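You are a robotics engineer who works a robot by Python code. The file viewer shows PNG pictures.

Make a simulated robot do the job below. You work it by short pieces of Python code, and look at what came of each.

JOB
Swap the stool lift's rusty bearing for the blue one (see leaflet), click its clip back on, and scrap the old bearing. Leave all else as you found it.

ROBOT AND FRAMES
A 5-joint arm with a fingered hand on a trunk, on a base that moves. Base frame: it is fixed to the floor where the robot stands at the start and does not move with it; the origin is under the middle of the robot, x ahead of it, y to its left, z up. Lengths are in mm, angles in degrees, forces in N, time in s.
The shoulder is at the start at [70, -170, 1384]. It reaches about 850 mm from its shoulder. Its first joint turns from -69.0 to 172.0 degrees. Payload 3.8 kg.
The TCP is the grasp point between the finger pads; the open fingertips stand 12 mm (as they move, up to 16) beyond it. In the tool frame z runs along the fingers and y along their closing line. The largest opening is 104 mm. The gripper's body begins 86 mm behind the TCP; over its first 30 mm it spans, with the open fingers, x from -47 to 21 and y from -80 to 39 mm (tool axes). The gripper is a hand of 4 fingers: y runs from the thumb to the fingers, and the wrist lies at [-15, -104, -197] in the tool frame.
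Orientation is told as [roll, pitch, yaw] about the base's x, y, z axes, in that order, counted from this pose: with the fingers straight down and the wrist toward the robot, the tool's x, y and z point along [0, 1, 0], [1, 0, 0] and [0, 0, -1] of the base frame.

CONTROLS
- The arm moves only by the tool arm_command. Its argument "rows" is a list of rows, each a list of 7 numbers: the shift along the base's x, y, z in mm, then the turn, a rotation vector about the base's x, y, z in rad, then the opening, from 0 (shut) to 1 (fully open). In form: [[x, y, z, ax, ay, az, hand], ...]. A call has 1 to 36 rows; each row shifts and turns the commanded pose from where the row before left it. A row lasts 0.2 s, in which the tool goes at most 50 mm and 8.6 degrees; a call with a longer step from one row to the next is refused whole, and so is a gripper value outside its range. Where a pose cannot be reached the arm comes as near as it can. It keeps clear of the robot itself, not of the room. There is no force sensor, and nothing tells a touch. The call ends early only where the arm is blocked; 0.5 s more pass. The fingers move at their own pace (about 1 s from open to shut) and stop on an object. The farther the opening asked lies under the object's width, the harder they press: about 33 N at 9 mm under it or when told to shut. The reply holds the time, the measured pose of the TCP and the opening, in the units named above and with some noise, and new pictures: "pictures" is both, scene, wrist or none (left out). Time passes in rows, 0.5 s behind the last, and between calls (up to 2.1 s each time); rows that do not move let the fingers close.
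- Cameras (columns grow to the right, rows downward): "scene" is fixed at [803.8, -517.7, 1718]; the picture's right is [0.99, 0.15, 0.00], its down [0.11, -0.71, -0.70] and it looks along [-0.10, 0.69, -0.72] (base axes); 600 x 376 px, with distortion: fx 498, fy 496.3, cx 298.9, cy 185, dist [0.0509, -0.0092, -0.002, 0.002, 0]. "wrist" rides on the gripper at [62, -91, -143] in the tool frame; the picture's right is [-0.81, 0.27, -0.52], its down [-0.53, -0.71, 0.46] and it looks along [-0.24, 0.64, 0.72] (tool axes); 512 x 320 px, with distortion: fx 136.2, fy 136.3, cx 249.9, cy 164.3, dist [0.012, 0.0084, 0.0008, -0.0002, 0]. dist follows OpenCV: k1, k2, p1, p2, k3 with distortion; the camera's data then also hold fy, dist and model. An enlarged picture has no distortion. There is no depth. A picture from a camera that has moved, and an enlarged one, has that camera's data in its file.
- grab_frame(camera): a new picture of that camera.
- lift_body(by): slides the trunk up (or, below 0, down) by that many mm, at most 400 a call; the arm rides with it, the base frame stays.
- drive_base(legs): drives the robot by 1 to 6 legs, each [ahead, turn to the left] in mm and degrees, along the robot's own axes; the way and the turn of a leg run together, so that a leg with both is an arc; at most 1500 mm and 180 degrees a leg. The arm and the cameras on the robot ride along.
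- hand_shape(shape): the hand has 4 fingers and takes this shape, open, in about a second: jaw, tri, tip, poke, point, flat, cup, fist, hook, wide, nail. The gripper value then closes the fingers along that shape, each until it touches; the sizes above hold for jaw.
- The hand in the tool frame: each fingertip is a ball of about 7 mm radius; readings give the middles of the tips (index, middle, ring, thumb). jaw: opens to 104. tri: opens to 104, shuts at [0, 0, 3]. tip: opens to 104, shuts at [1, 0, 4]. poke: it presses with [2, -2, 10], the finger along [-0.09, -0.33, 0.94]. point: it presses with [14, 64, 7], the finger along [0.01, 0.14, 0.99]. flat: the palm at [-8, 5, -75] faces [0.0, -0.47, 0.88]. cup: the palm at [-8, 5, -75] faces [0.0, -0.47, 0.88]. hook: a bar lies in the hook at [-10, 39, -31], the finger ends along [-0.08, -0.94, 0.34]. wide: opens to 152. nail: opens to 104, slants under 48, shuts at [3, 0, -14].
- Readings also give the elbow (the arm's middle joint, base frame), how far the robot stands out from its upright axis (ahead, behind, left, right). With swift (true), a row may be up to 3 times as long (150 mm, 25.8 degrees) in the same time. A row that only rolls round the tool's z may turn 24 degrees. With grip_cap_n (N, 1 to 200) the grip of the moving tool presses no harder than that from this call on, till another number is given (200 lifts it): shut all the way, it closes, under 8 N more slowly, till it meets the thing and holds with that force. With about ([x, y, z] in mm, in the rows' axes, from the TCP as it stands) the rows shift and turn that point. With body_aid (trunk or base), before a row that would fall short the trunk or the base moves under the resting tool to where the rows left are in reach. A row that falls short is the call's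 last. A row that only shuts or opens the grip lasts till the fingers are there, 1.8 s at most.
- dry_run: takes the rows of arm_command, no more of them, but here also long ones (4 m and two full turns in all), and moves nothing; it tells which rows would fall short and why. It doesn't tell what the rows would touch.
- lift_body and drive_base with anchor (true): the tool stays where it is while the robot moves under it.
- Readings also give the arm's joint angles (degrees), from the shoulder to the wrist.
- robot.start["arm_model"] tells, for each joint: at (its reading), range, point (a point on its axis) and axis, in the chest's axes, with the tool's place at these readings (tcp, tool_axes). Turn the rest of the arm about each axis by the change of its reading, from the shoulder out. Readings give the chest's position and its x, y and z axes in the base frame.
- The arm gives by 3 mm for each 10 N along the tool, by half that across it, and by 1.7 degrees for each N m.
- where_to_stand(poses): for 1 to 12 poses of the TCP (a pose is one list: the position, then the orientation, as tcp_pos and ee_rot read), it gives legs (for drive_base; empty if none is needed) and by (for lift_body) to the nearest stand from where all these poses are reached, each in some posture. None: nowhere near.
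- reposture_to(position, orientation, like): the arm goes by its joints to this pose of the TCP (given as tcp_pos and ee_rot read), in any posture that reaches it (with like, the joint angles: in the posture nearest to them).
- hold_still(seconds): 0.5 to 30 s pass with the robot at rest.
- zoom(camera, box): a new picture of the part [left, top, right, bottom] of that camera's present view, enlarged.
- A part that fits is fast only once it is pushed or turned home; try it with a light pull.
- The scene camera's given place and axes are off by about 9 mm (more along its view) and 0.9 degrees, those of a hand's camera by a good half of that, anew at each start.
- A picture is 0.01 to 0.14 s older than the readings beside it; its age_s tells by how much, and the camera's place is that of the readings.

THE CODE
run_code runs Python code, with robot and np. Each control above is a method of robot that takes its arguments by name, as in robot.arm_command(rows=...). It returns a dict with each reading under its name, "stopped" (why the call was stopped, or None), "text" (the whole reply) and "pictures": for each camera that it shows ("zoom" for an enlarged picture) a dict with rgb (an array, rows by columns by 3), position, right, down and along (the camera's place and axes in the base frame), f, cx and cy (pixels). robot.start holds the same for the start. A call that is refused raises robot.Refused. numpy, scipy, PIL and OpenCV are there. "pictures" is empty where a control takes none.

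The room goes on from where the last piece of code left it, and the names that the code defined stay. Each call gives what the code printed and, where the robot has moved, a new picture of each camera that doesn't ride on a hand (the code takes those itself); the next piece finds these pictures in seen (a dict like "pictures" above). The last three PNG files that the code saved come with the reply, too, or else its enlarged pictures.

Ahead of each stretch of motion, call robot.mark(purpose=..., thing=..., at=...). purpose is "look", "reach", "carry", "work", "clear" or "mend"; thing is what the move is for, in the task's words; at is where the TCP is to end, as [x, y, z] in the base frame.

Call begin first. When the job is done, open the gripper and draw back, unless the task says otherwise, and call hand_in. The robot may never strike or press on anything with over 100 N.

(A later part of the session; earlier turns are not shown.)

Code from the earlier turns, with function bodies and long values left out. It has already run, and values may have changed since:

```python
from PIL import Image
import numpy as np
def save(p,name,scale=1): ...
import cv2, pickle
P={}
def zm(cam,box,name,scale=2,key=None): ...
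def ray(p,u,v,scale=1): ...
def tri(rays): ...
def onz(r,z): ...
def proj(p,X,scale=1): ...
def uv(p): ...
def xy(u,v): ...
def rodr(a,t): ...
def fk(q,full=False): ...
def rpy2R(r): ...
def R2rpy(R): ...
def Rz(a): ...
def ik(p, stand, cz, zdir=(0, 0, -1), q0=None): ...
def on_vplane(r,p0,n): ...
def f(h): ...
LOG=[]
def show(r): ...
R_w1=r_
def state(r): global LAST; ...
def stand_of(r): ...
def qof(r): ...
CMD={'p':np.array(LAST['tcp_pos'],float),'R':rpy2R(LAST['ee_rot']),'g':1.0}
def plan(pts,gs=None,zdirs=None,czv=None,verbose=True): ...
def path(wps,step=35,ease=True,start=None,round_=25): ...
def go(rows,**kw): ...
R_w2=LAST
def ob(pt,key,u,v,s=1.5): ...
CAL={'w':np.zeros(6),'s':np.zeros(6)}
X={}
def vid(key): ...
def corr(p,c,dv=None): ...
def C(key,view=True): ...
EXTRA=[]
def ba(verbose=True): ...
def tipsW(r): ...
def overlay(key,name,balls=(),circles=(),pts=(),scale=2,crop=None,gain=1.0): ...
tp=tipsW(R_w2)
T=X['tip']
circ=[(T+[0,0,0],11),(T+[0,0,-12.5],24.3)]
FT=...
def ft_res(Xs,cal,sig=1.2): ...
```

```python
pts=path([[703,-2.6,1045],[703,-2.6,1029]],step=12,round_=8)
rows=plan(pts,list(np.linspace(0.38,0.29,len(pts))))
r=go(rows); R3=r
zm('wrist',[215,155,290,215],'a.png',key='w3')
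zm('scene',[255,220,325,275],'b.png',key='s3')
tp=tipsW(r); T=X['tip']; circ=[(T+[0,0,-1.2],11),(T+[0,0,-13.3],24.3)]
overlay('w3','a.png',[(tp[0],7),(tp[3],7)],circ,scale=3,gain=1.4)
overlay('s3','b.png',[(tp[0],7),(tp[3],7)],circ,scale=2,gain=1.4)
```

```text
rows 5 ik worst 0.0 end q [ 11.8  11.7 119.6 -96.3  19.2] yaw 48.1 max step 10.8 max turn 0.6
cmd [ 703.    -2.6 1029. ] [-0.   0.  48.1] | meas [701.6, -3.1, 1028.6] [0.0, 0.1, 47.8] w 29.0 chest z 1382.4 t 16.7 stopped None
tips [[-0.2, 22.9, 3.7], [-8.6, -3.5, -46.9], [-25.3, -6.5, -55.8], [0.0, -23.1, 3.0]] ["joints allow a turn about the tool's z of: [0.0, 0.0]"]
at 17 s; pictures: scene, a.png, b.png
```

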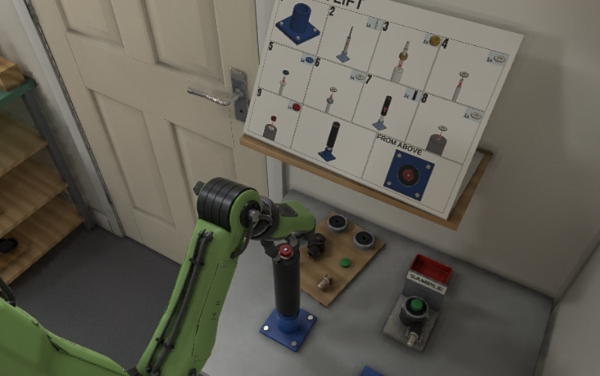

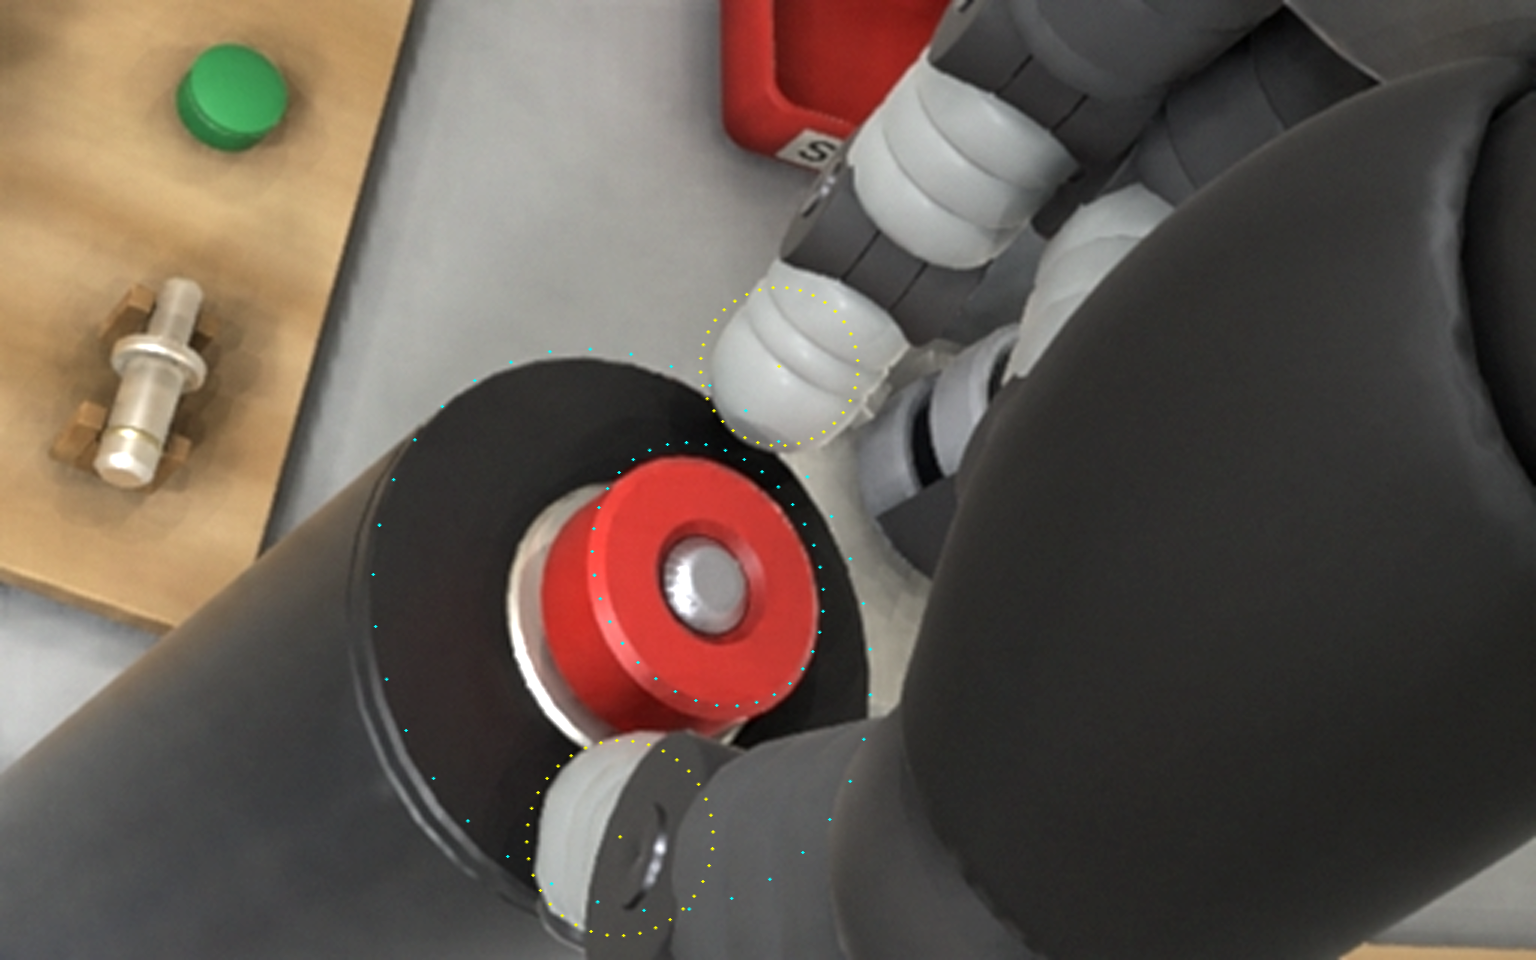

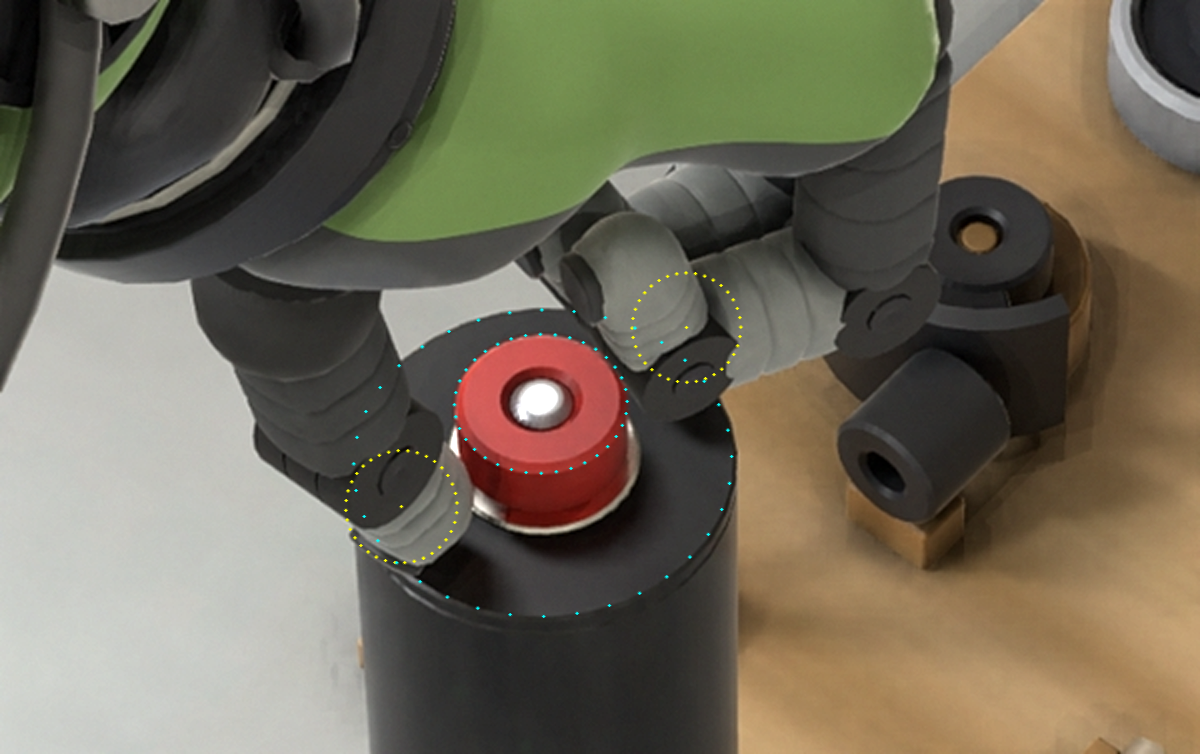

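```python
rows=plan([[702.0,-2.2,1026.5],[701.9,-2.2,1024.3]],[0.255,0.255])
r=go(rows); R4=r
zm('wrist',[215,155,290,215],'a.png',key='w4')
zm('scene',[255,220,325,275],'b.png',key='s4')
tp=tipsW(r); print(tp)
overlay('w4','a.png',[(tp[0],7),(tp[3],7)],circ,scale=3,gain=1.4)
overlay('s4','b.png',[(tp[0],7),(tp[3],7)],circ,scale=2,gain=1.4)
```

```text
rows 2 ik worst 0.0 end q [ 11.3  11.5 119.2 -95.3  18.9] yaw 48.5 max step 2.7 max turn 0.3
cmd [ 701.9   -2.2 1024.3] [ 0.   0.  48.5] | meas [701.4, -1.9, 1025.5] [0.0, 0.0, 48.2] w 24.6 chest z 1382.5 t 17.6 stopped None
tips [[0.3, 17.2, 2.9], [-9.1, -3.5, -49.1], [-25.0, -7.5, -57.3], [0.4, -18.2, 1.5]] ["joints allow a turn about the tool's z of: [0.0, 0.0]"]
[[ 712.6   11.1 1022.6]
 [ 705.9  -10.6 1074.6]
 [ 715.   -24.2 1082.8]
 [ 689.   -15.2 1024. ]]
at 18 s; pictures: scene, a.png, b.png
```

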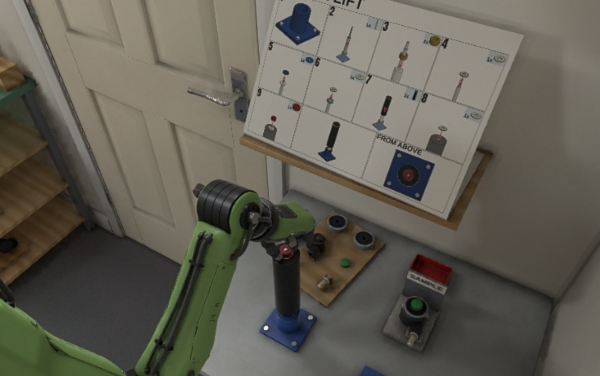

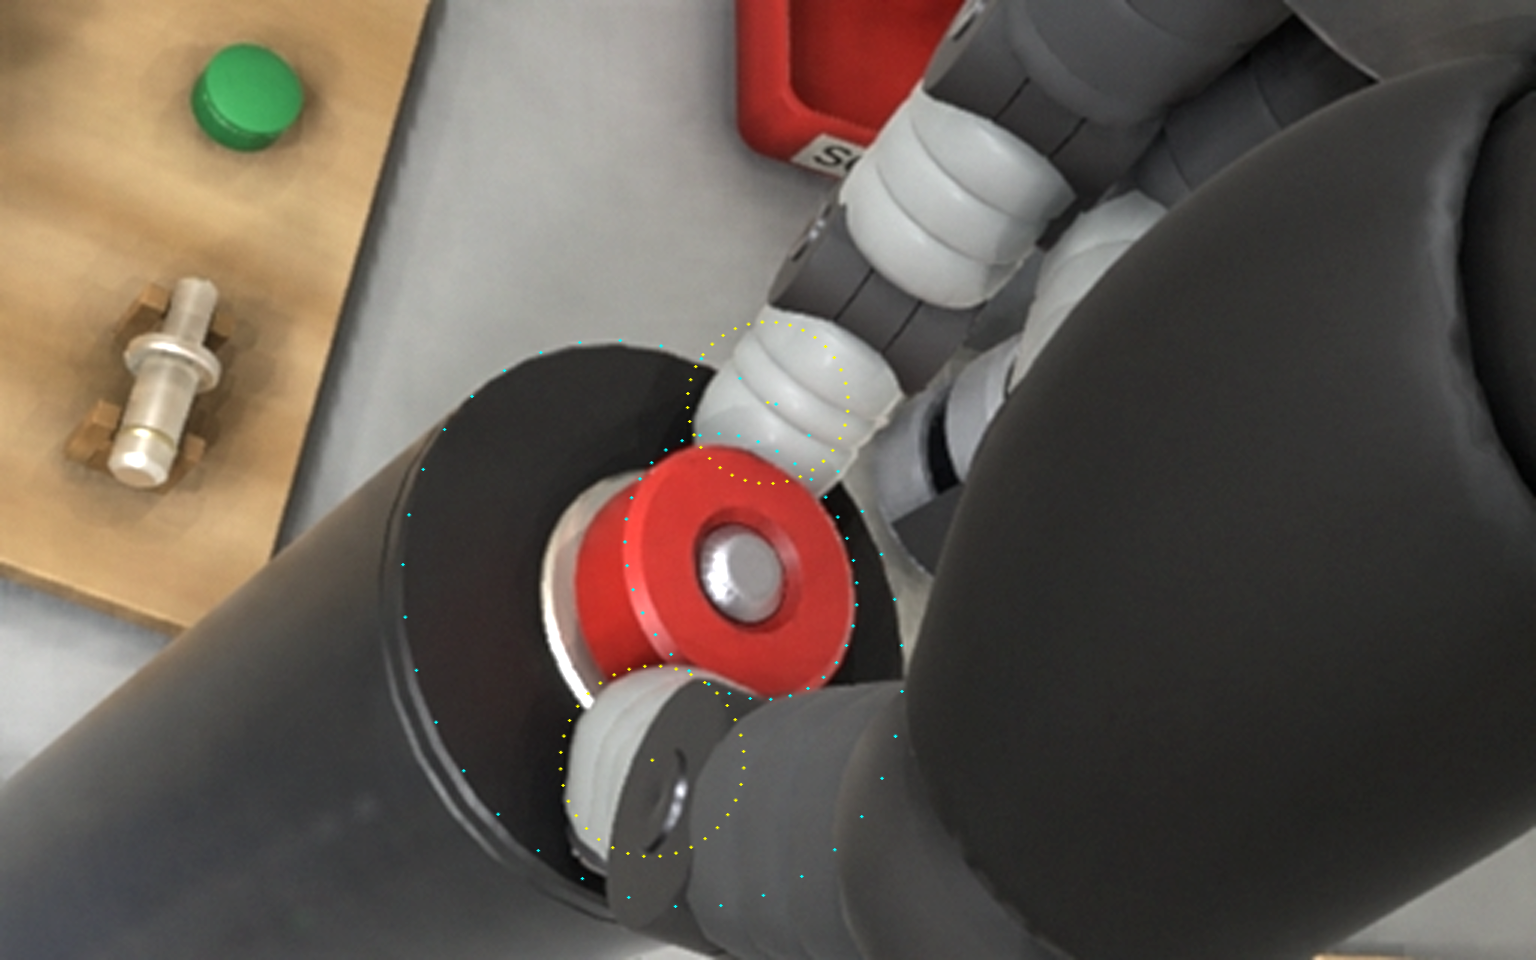

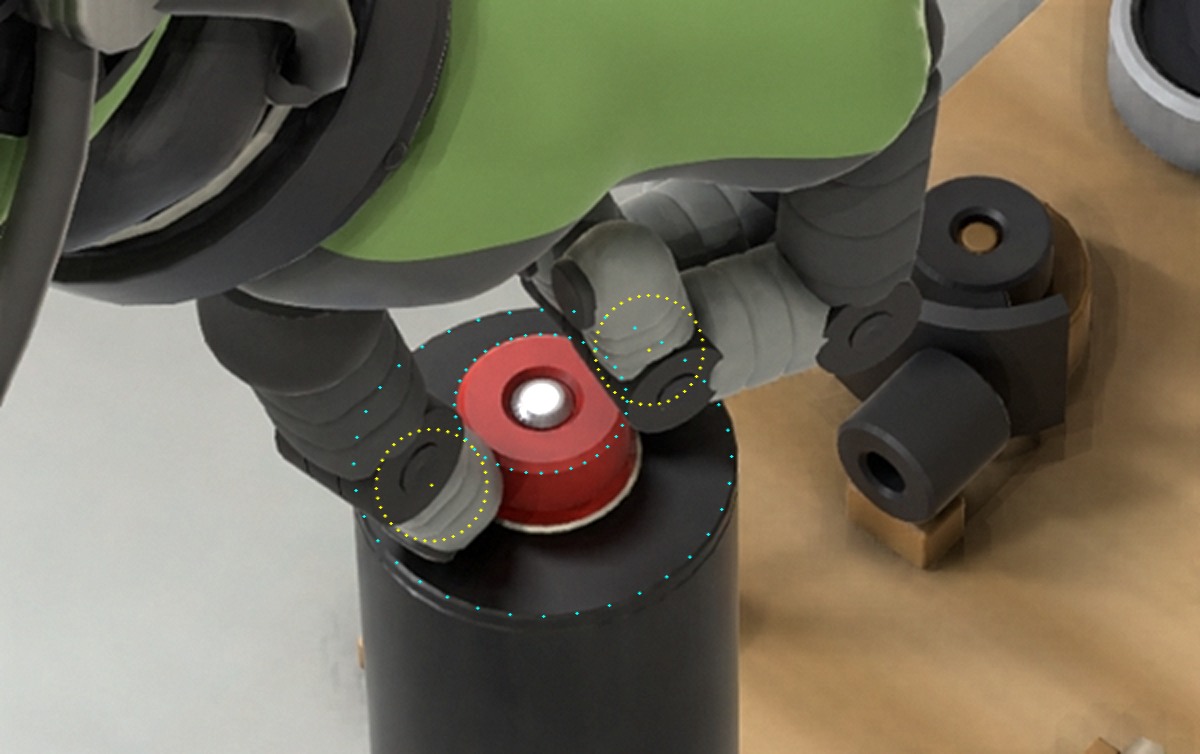

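```python
rows=plan([[701.7,-2.4,1027.6],[701.7,-2.4,1027.6]],[0.255,0.0])
r=go(rows); R5=r
zm('wrist',[215,155,290,215],'a.png',key='w5')
tp=tipsW(r); print(tp)
robot.mark(purpose='work',thing='clip',at=[701.7,-2.4,1055])
rows=plan([[701.7,-2.4,z] for z in (1030,1033,1036,1040,1045,1050,1055)],0.0)
r=go(rows); R6=r
zm('wrist',[215,155,290,215],'b.png',key='w6')
zm('scene',[255,220,325,275],'c.png',key='s6')
```

```text
rows 2 ik worst 0.0 end q [ 11.7  11.5 119.5 -95.9  19. ] yaw 48.4 max step 3.3 max turn 0.1
cmd [ 701.7   -2.4 1027.6] [ 0.  -0.  48.4] | meas [701.0, -3.2, 1026.4] [0.0, 0.1, 48.2] w 12.0 chest z 1382.4 t 19.7 stopped None
tips [[1.7, 10.6, 3.6], [-8.1, -3.4, -57.6], [-24.9, -6.0, -64.7], [-0.3, -18.2, 2.0]] ["joints allow a turn about the tool's z of: [0.0, 0.0]"]
[[ 706.8    5.8 1022.8]
 [ 704.8  -11.1 1084. ]
 [ 715.6  -24.2 1091.1]
 [ 689.1  -17.  1024.4]]
rows 7 ik worst 0.0 end q [  14.6   11.7  122.2 -101.7   19.1] yaw 47.6 max step 5.0 max turn 0.1
cmd [ 701.7   -2.4 1055. ] [ 0.   0.  47.6] | meas [701.4, -3.7, 1053.8] [-0.2, 0.1, 47.6] w 12.0 chest z 1384.2 t 22.2 stopped None
tips [[1.7, 10.6, 3.6], [-8.5, -1.6, -58.5], [-25.5, -4.6, -65.2], [-0.2, -16.4, 3.3]] ["joints allow a turn about the tool's z of: [0.0, 0.0]"]
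at 22 s; pictures: scene, a.png, b.png, c.png
```

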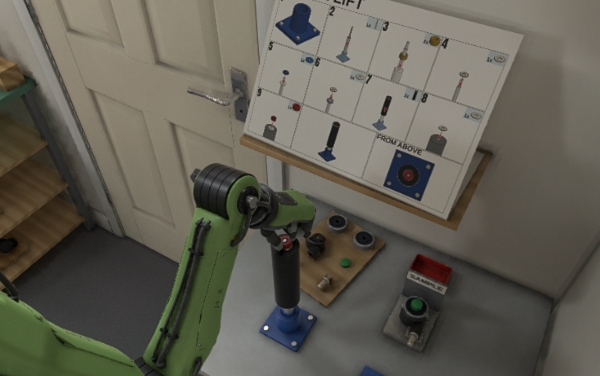

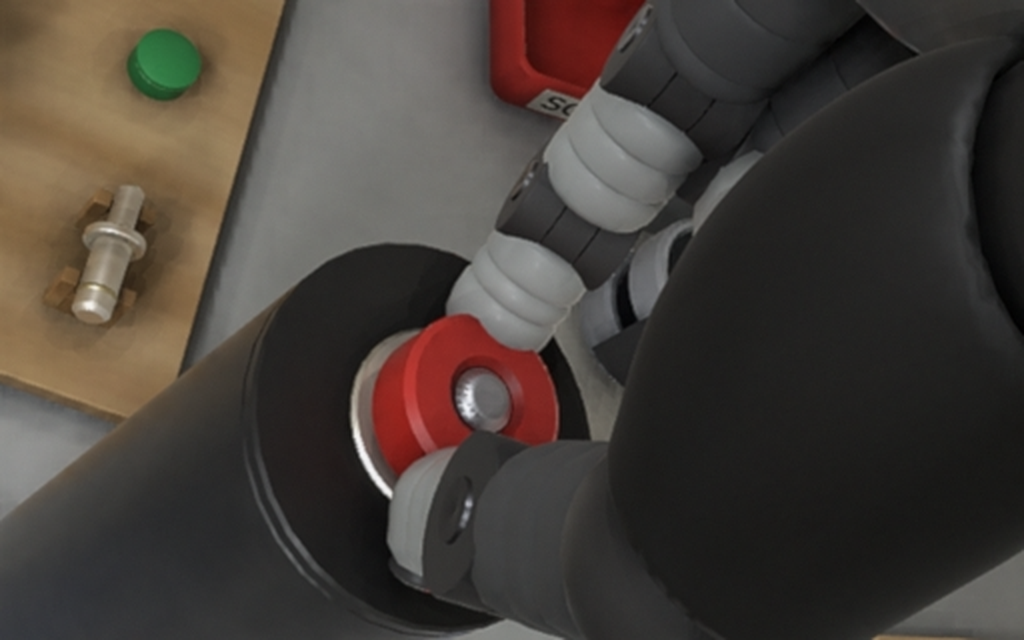

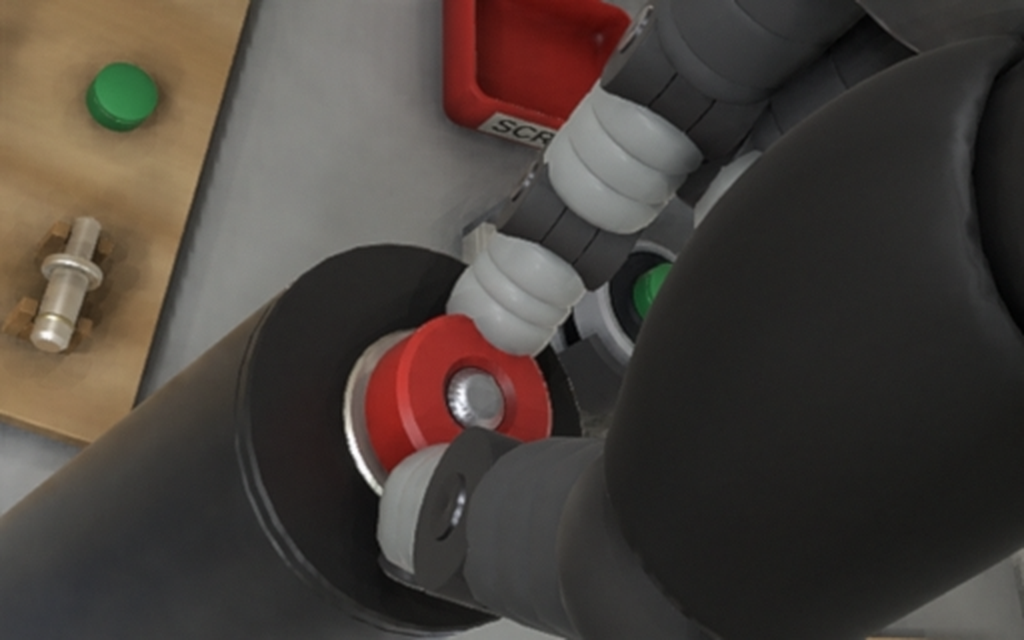

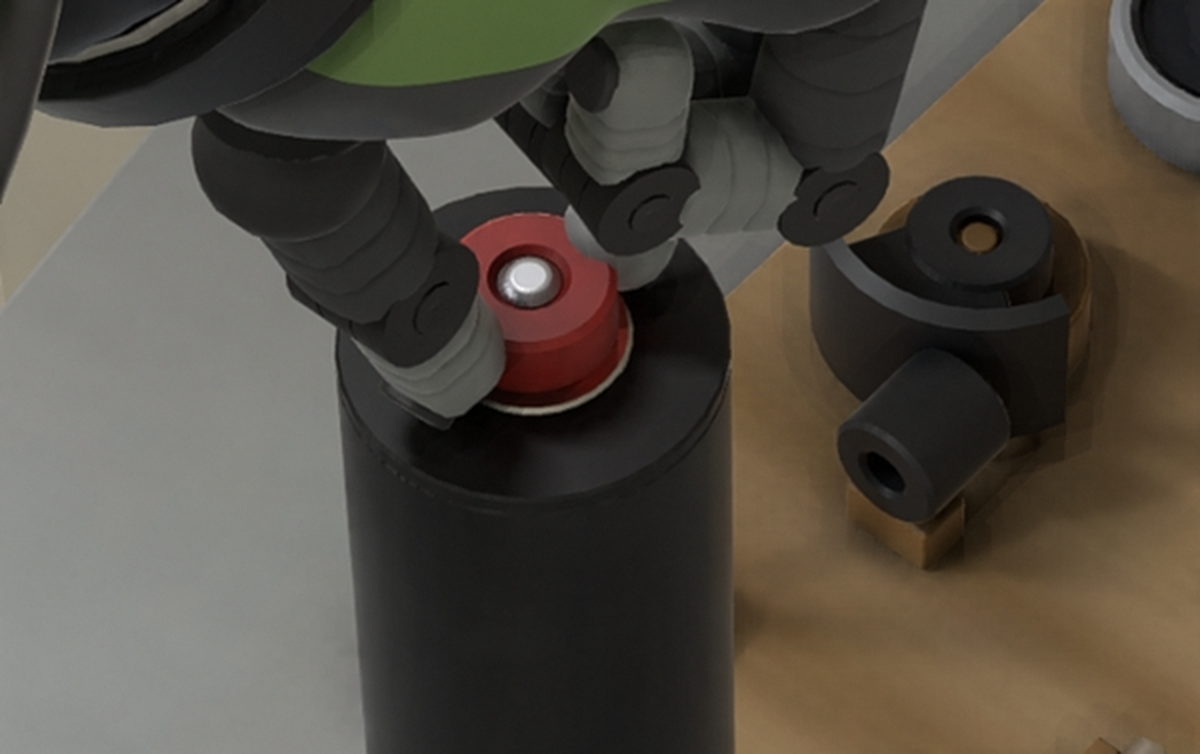

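```python
zm('scene',[250,285,330,350],'a.png',key='s6_base')
zm('wrist',[165,180,253,245],'b.png',key='w6_base')
print(R6['text'])
```

```text
t: 22.2
tcp_pos: [701.4, -3.7, 1053.8]
ee_rot: [-0.2, 0.1, 47.6]
gripper_width: 12.0
shape: tip
fingertips: [[1.7, 10.6, 3.6], [-8.5, -1.6, -58.5], [-25.5, -4.6, -65.2], [-0.2, -16.4, 3.3]]
joint angles: [14.4, 12.0, 0.0, 122.3, 0.0, -101.6, 19.1]
elbow: [578.3, -297.9, 1067.9]
joints allow a turn about the tool's z of: [0.0, 0.0]
trunk travel left (down, up): [-836.0, 104.0]
robot x, y, heading: [286.4, -366.2, 66.0]
stands out: [545.0, 272.0, 309.0, 309.0]
chest position: [284.7, -365.9, 1384.2]
chest axes: [[0.4057, 0.914, -0.0009], [-0.914, 0.4057, 0.0005], [0.0008, 0.0006, 1.0]]
at 22 s; pictures: a.png, b.png
```

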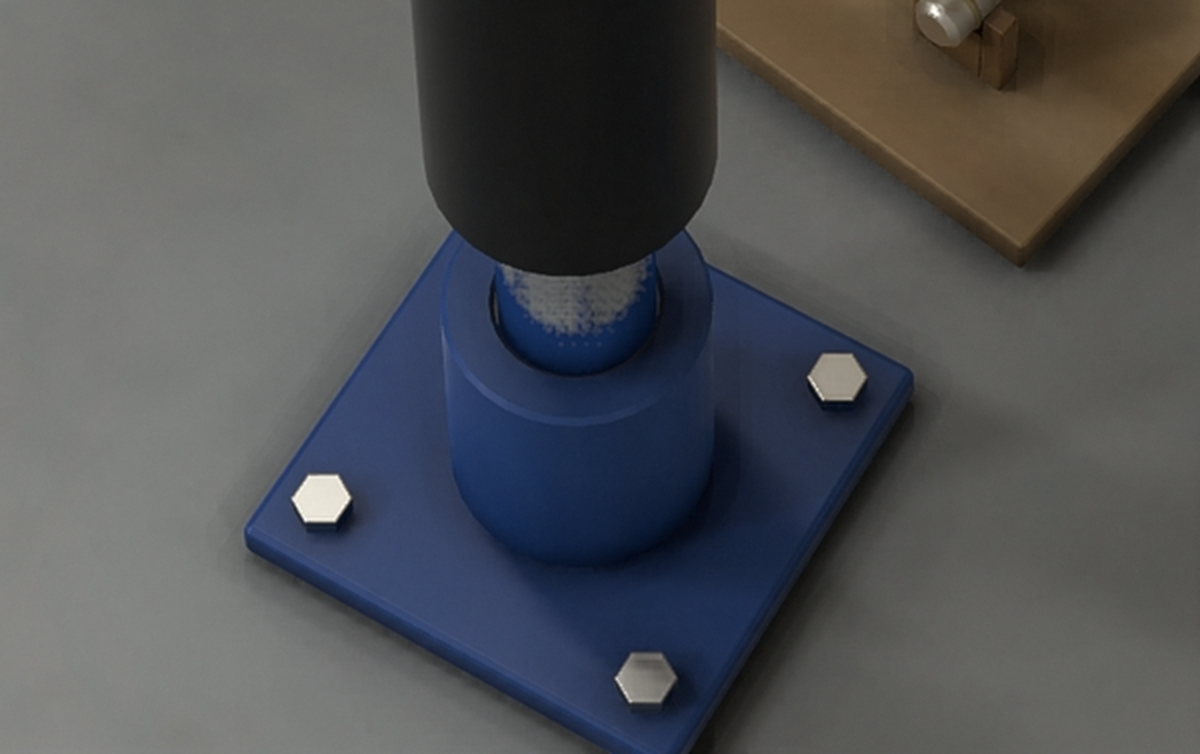

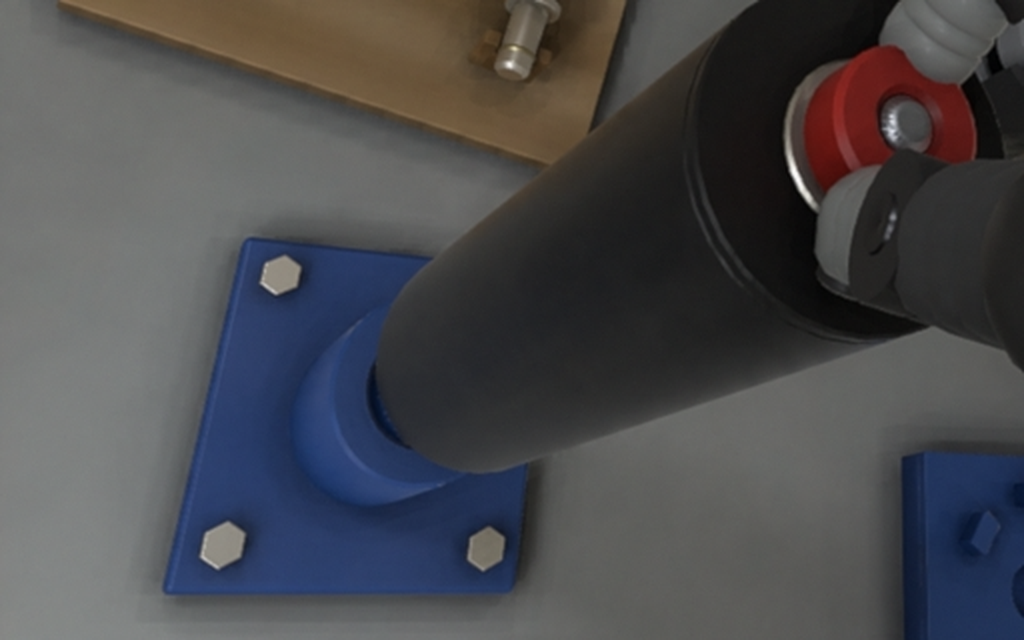

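```python
with np.printoptions(precision=2,suppress=True):
    print('tip now',tri([ray(C('s6'),529,272,2),ray(C('w6'),481,399,2)]))
    print('tip at grasp',onz(ray(C('w5'),489,399,2),1028.5))
    print('tip before',tri([ray(C('s4'),540,397,2),ray(C('w4'),752/1.5,573/1.5,2)]))
    for l in LOG:
        st,cz=stand_of(l); t,R=fk(qof(l)); Rc=np.array(l['chest axes']).T
        print(l['t'],l['tcp_pos'],l['joint angles'],l['chest position'],np.array(l['tcp_pos'])-(Rc@t+l['chest position']),l['elbow'])
zm('scene',[272,300,306,322],'a.png')
save(P['s_base']['rgb'][60:200,190:390],'b.png',6)
```

```text
tip now (array([ 700.  ,   -3.99, 1054.82]), [np.float64(0.36512445540189187), np.float64(0.3651244554018953)])
tip at grasp [ 699.08   -5.41 1028.5 ]
tip before (array([ 700.72,   -3.64, 1028.71]), [np.float64(0.5151940347577096), np.float64(0.5151940347578426)])
12.3 [563.3, -130.0, 980.6] [-23.0, 1.0, 0.0, 143.5, 0.0, -83.5, 0.9] [285.6, -368.3, 1382.4] [-0.48  2.43  1.24] [432.1, -469.4, 1059.0]
15.4 [703.4, -7.8, 1061.5] [14.7, 12.7, 0.0, 123.6, 0.0, -103.4, 20.3] [285.7, -368.4, 1382.4] [-0.69  1.93  0.22] [578.3, -299.3, 1070.0]
16.7 [701.6, -3.1, 1028.6] [11.6, 11.8, 0.0, 119.8, 0.0, -96.4, 19.6] [285.7, -368.4, 1382.4] [-1.2   1.18  0.38] [572.1, -312.3, 1063.3]
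17.6 [701.4, -1.9, 1025.5] [11.1, 11.7, 0.0, 119.5, 0.0, -95.4, 19.2] [285.4, -368.7, 1382.5] [-0.78  2.42  0.9 ] [569.5, -315.0, 1064.7]
19.7 [701.0, -3.2, 1026.4] [11.2, 11.7, 0.0, 119.8, 0.0, -95.9, 19.2] [286.0, -368.0, 1382.4] [-1.02  1.34  0.65] [570.9, -313.5, 1065.3]
22.2 [701.4, -3.7, 1053.8] [14.4, 12.0, 0.0, 122.3, 0.0, -101.6, 19.1] [284.7, -365.9, 1384.2] [ 0.03 -1.27 -1.68] [578.3, -297.9, 1067.9]
at 22 s; pictures: a.png, b.png
```

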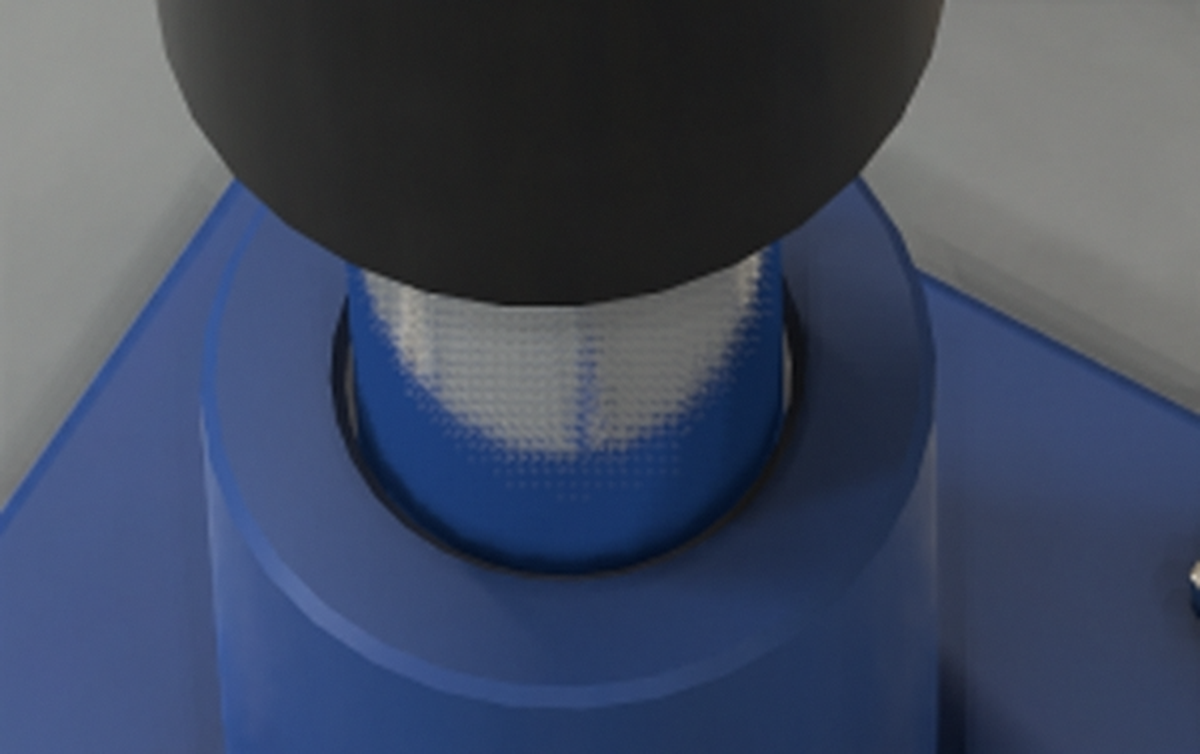

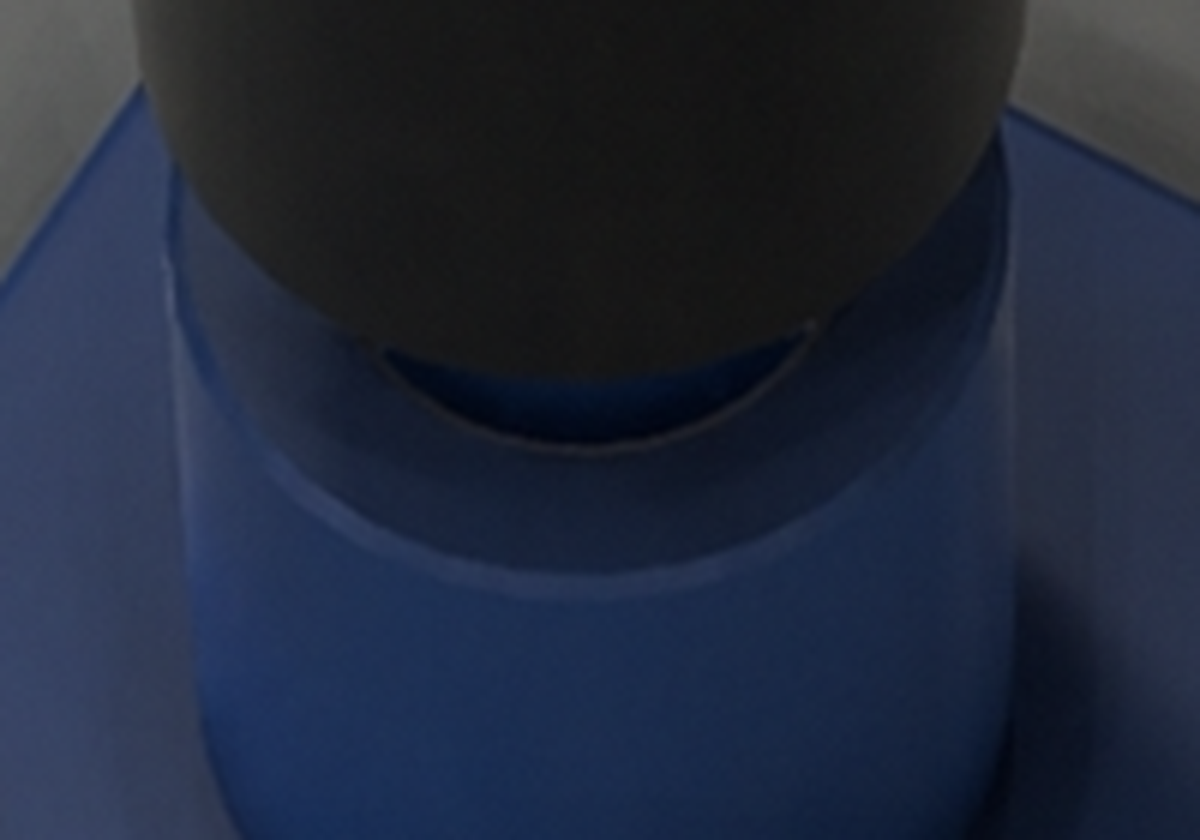

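```python
def tipscene(key,guess):
    """centre of the bright flat of the rod tip in a scene zoom"""
    im=P[key]['rgb'].astype(float); u,v=proj(C(key),guess)[0]; w=16
    x0,y0=int(u)-w,int(v)-w; sub=im[y0:y0+2*w,x0:x0+2*w].min(2)
    m=sub>(sub.max()*0.85); ys,xs=np.nonzero(m)
    return (x0+xs.mean()+0.5)*2-0.5,(y0+ys.mean()+0.5)*2-0.5
robot.mark(purpose='mend',thing='stool lift',at=[702.3,-2.5,1024])
rows=plan([[702.4,-2.0,z] for z in (1051,1045,1039,1034,1031)],0.0)
r=go(rows)
zm('scene',[255,220,325,275],'a.png',key='s7')
print(tipscene('s7',[700.9,-3.2,1031]),tipscene('s6',[700,-4,1054.8]),tipscene('s4',[700.9,-3.2,1028.5]))
rows=plan([[702.4,-2.0,z] for z in (1028,1025,1022,1020.5)],0.0)
r=go(rows)
zm('scene',[255,220,325,275],'b.png',key='s8')
zm('wrist',[215,155,290,215],'c.png',key='w8')
print(tipscene('s8',[700.9,-3.2,1028.5]))
```

```text
rows 5 ik worst 0.0 end q [ 11.6  11.9 119.9 -96.4  19.6] yaw 47.7 max step 6.0 max turn 0.5
cmd [ 702.4   -2.  1031. ] [ 0.   0.  47.7] | meas [703.3, -3.0, 1030.5] [0.0, 0.2, 47.7] w 11.5 chest z 1384.2 t 24.2 stopped None
tips [[1.6, 12.1, 4.2], [-8.5, -1.6, -58.5], [-24.8, -4.0, -65.7], [2.9, -16.0, 3.1]] ["joints allow a turn about the tool's z of: [0.0, 0.0]"]
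(np.float64(522.9), np.float64(396.6142857142857)) (np.float64(517.5), np.float64(284.4166666666667)) (np.float64(529.4655172413793), np.float64(405.67241379310343))
rows 4 ik worst 0.0 end q [ 10.5  11.8 118.9 -94.2  19.5] yaw 48.1 max step 3.0 max turn 0.1
cmd [ 702.4   -2.  1020.5] [-0.   0.  48.1] | meas [701.3, -1.6, 1026.3] [0.1, -0.2, 48.2] w 11.9 chest z 1383.2 t 25.8 stopped None
tips [[1.5, 12.6, 4.1], [-7.8, -2.4, -57.7], [-24.8, -4.0, -65.7], [0.7, -15.7, 2.2]] ["joints allow a turn about the tool's z of: [0.0, 0.0]"]
(np.float64(523.2333333333333), np.float64(403.23333333333335))
at 26 s; pictures: scene, a.png, b.png, c.png
```

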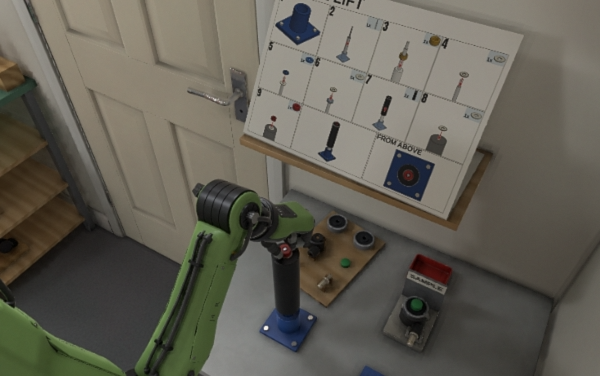

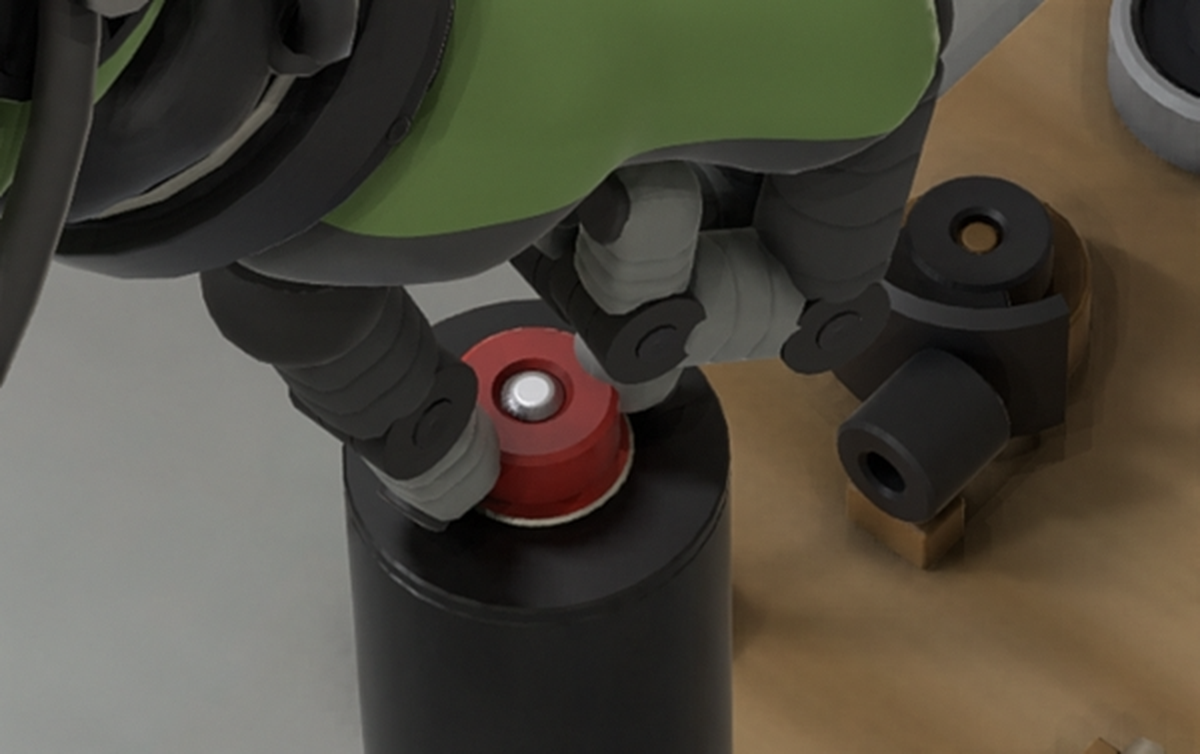

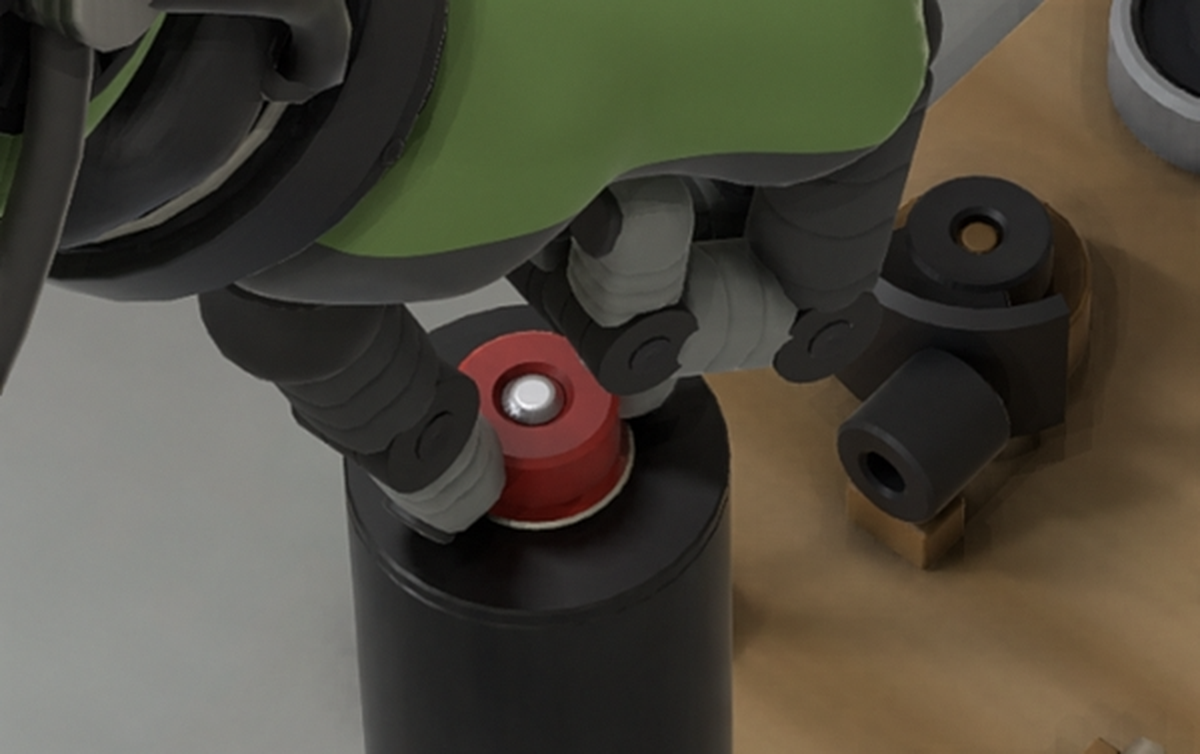

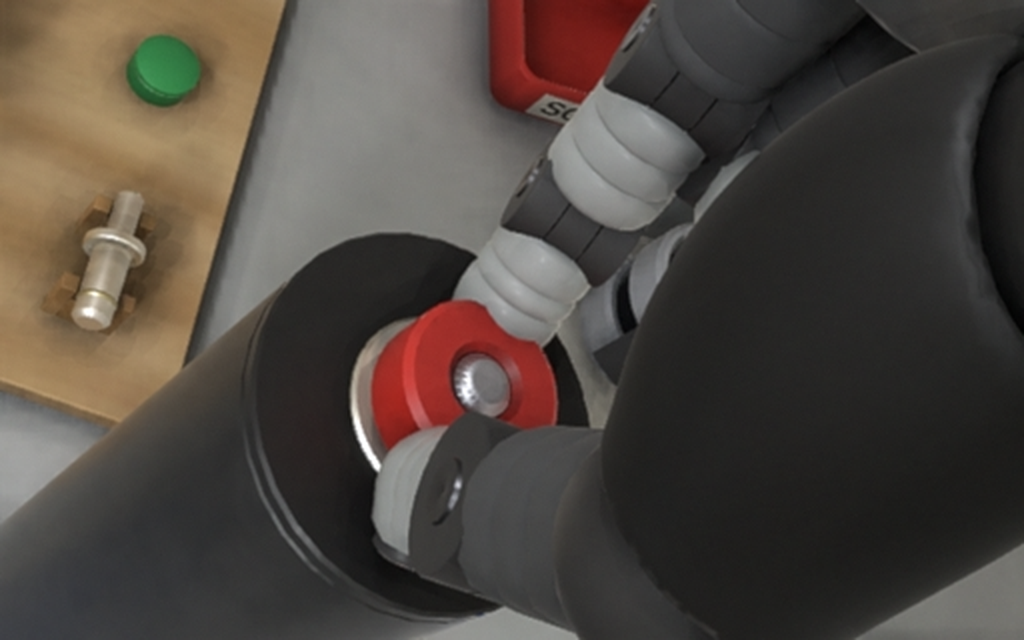

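```python
def shift(k0,k1,box):
    """image shift (2x px) of a patch given in 2x px"""
    a=cv2.cvtColor(P[k0]['rgb'],cv2.COLOR_RGB2GRAY).astype(np.float32); b=cv2.cvtColor(P[k1]['rgb'],cv2.COLOR_RGB2GRAY).astype(np.float32)
    a=cv2.resize(a,None,fx=2,fy=2,interpolation=cv2.INTER_CUBIC); b=cv2.resize(b,None,fx=2,fy=2,interpolation=cv2.INTER_CUBIC)
    t=a[box[1]:box[3],box[0]:box[2]]; res=cv2.matchTemplate(b,t,cv2.TM_CCOEFF_NORMED); _,mx,_,loc=cv2.minMaxLoc(res)
    return loc[0]-box[0],loc[1]-box[1],round(mx,2)
robot.mark(purpose='work',thing='clip',at=[702.4,-2,1050])
rows=plan([[702.4,-2.0,z] for z in (1024,1027,1029.5)],0.0)
r=go(rows,grip_cap_n=15)
zm('scene',[255,220,325,275],'a.png',key='s9')
print('tip shift',shift('s4','s9',(510,370,570,430)),shift('s4','s8',(510,370,570,430)),shift('s4','s7',(510,370,570,430)),'rim',shift('s4','s9',(440,585,680,640)),shift('s4','s8',(440,585,680,640)))
```

```text
rows 3 ik worst 0.0 end q [ 11.8  11.8 119.6 -96.2  19.5] yaw 47.9 max step 3.5 max turn 0.1
cmd [ 702.4   -2.  1029.5] [-0.   0.  47.9] | meas [702.2, -2.0, 1028.3] [-0.1, 0.2, 48.1] w 12.4 chest z 1384.0 t 26.9 stopped None
tips [[12.6, 9.6, 3.8], [-8.4, -1.7, -58.9], [-24.8, -4.0, -65.7], [-3.9, -16.0, 1.6]] ["joints allow a turn about the tool's z of: [0.0, 0.0]"]
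tip shift (-18, -17, 0.74) (-9, -4, 1.0) (-10, -8, 0.99) rim (-174, -376, 0.59) (-4, -3, 0.92)
at 27 s; pictures: scene, a.png
```

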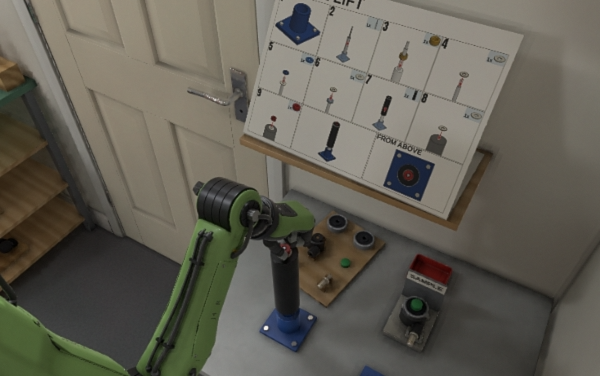

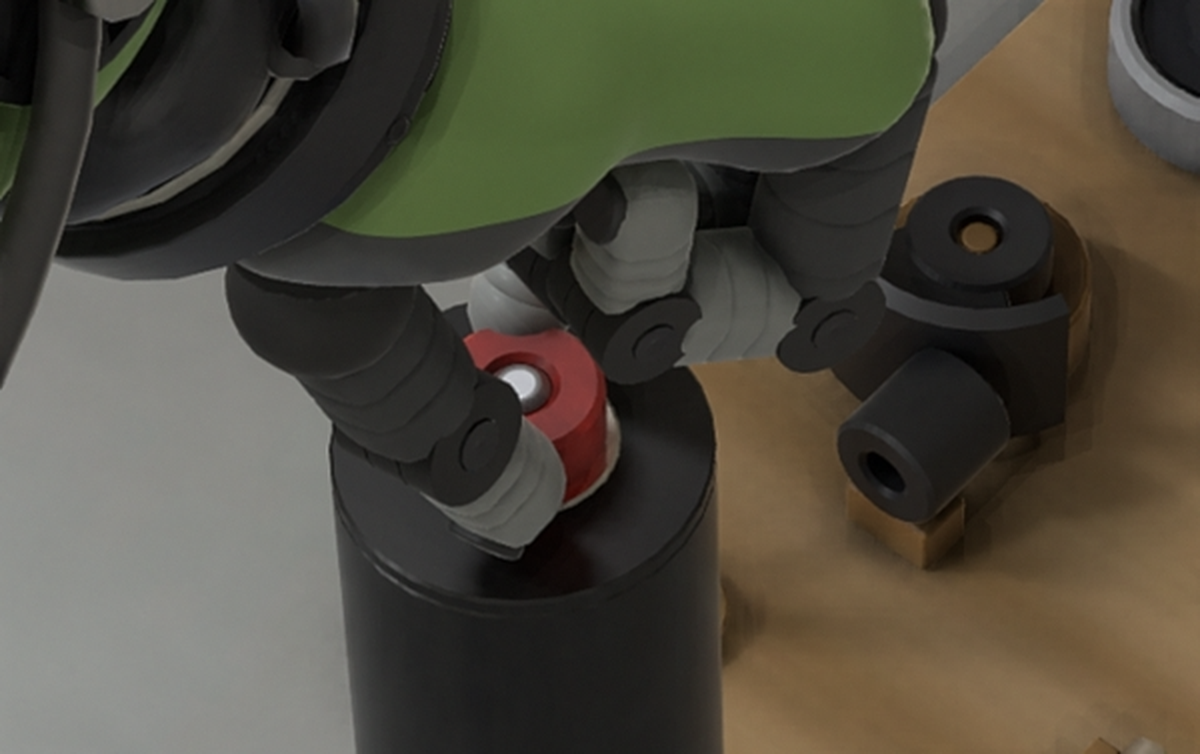

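```python
robot.mark(purpose='mend',thing='clip',at=[702.2,-2.3,1052])
rows=plan([[702.4,-2.0,1027.5],[702.4,-2.0,1027.5],[702.3,-2.2,1036],[702.2,-2.3,1046],[702.2,-2.3,1052]],[0.05,0.36,0.4,0.45,0.5])
r=go(rows)
r=state(robot.hand_shape(shape='tri')); CMD['g']=1.0; show(r)
zm('scene',[255,220,325,275],'a.png',key='s10')
zm('wrist',[205,155,280,215],'b.png',key='w10')
print('tip shift',shift('s4','s10',(510,370,570,430)),'rim',shift('s4','s10',(440,585,680,640)))
```

```text
rows 5 ik worst 0.0 end q [  13.9   11.9  122.  -100.8   19.5] yaw 47.4 max step 10.0 max turn 0.3
cmd [ 702.2   -2.3 1052. ] [-0.   0.  47.4] | meas [702.2, -2.1, 1052.0] [-0.1, 0.1, 47.5] w 51.0 chest z 1384.1 t 30.1 stopped None
tips [[-0.3, 33.2, 4.3], [-8.3, -4.4, -47.8], [-25.4, -6.7, -56.0], [-0.6, -34.3, 2.6]] ["joints allow a turn about the tool's z of: [0.0, 0.0]"]
{'stopped': None, 't': 31.0, 'tcp_pos': [702.4, -2.3, 1052.7], 'ee_rot': [-0.1, 0.1, 47.5], 'gripper_width': 94.0, 'shape': 'tri', 'joint angles': [13.9, 11.9, 0.0, 122.0, 0.0, -100.8, 19.2], 'robot x, y, heading': [286.4, -366.2, 66.0], 'chest position': [285.4, -366.4, 1384.1], 'fingertips': [[8.5, 57.3, 2.6], [-9.4, 54.2, 4.8], [-25.4, -6.7, -56.0], [0.1, -59.5, 2.4]]}
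tip shift (2, 4, 0.99) rim (-354, 6, 0.62)
at 31 s; pictures: scene, a.png, b.png
```

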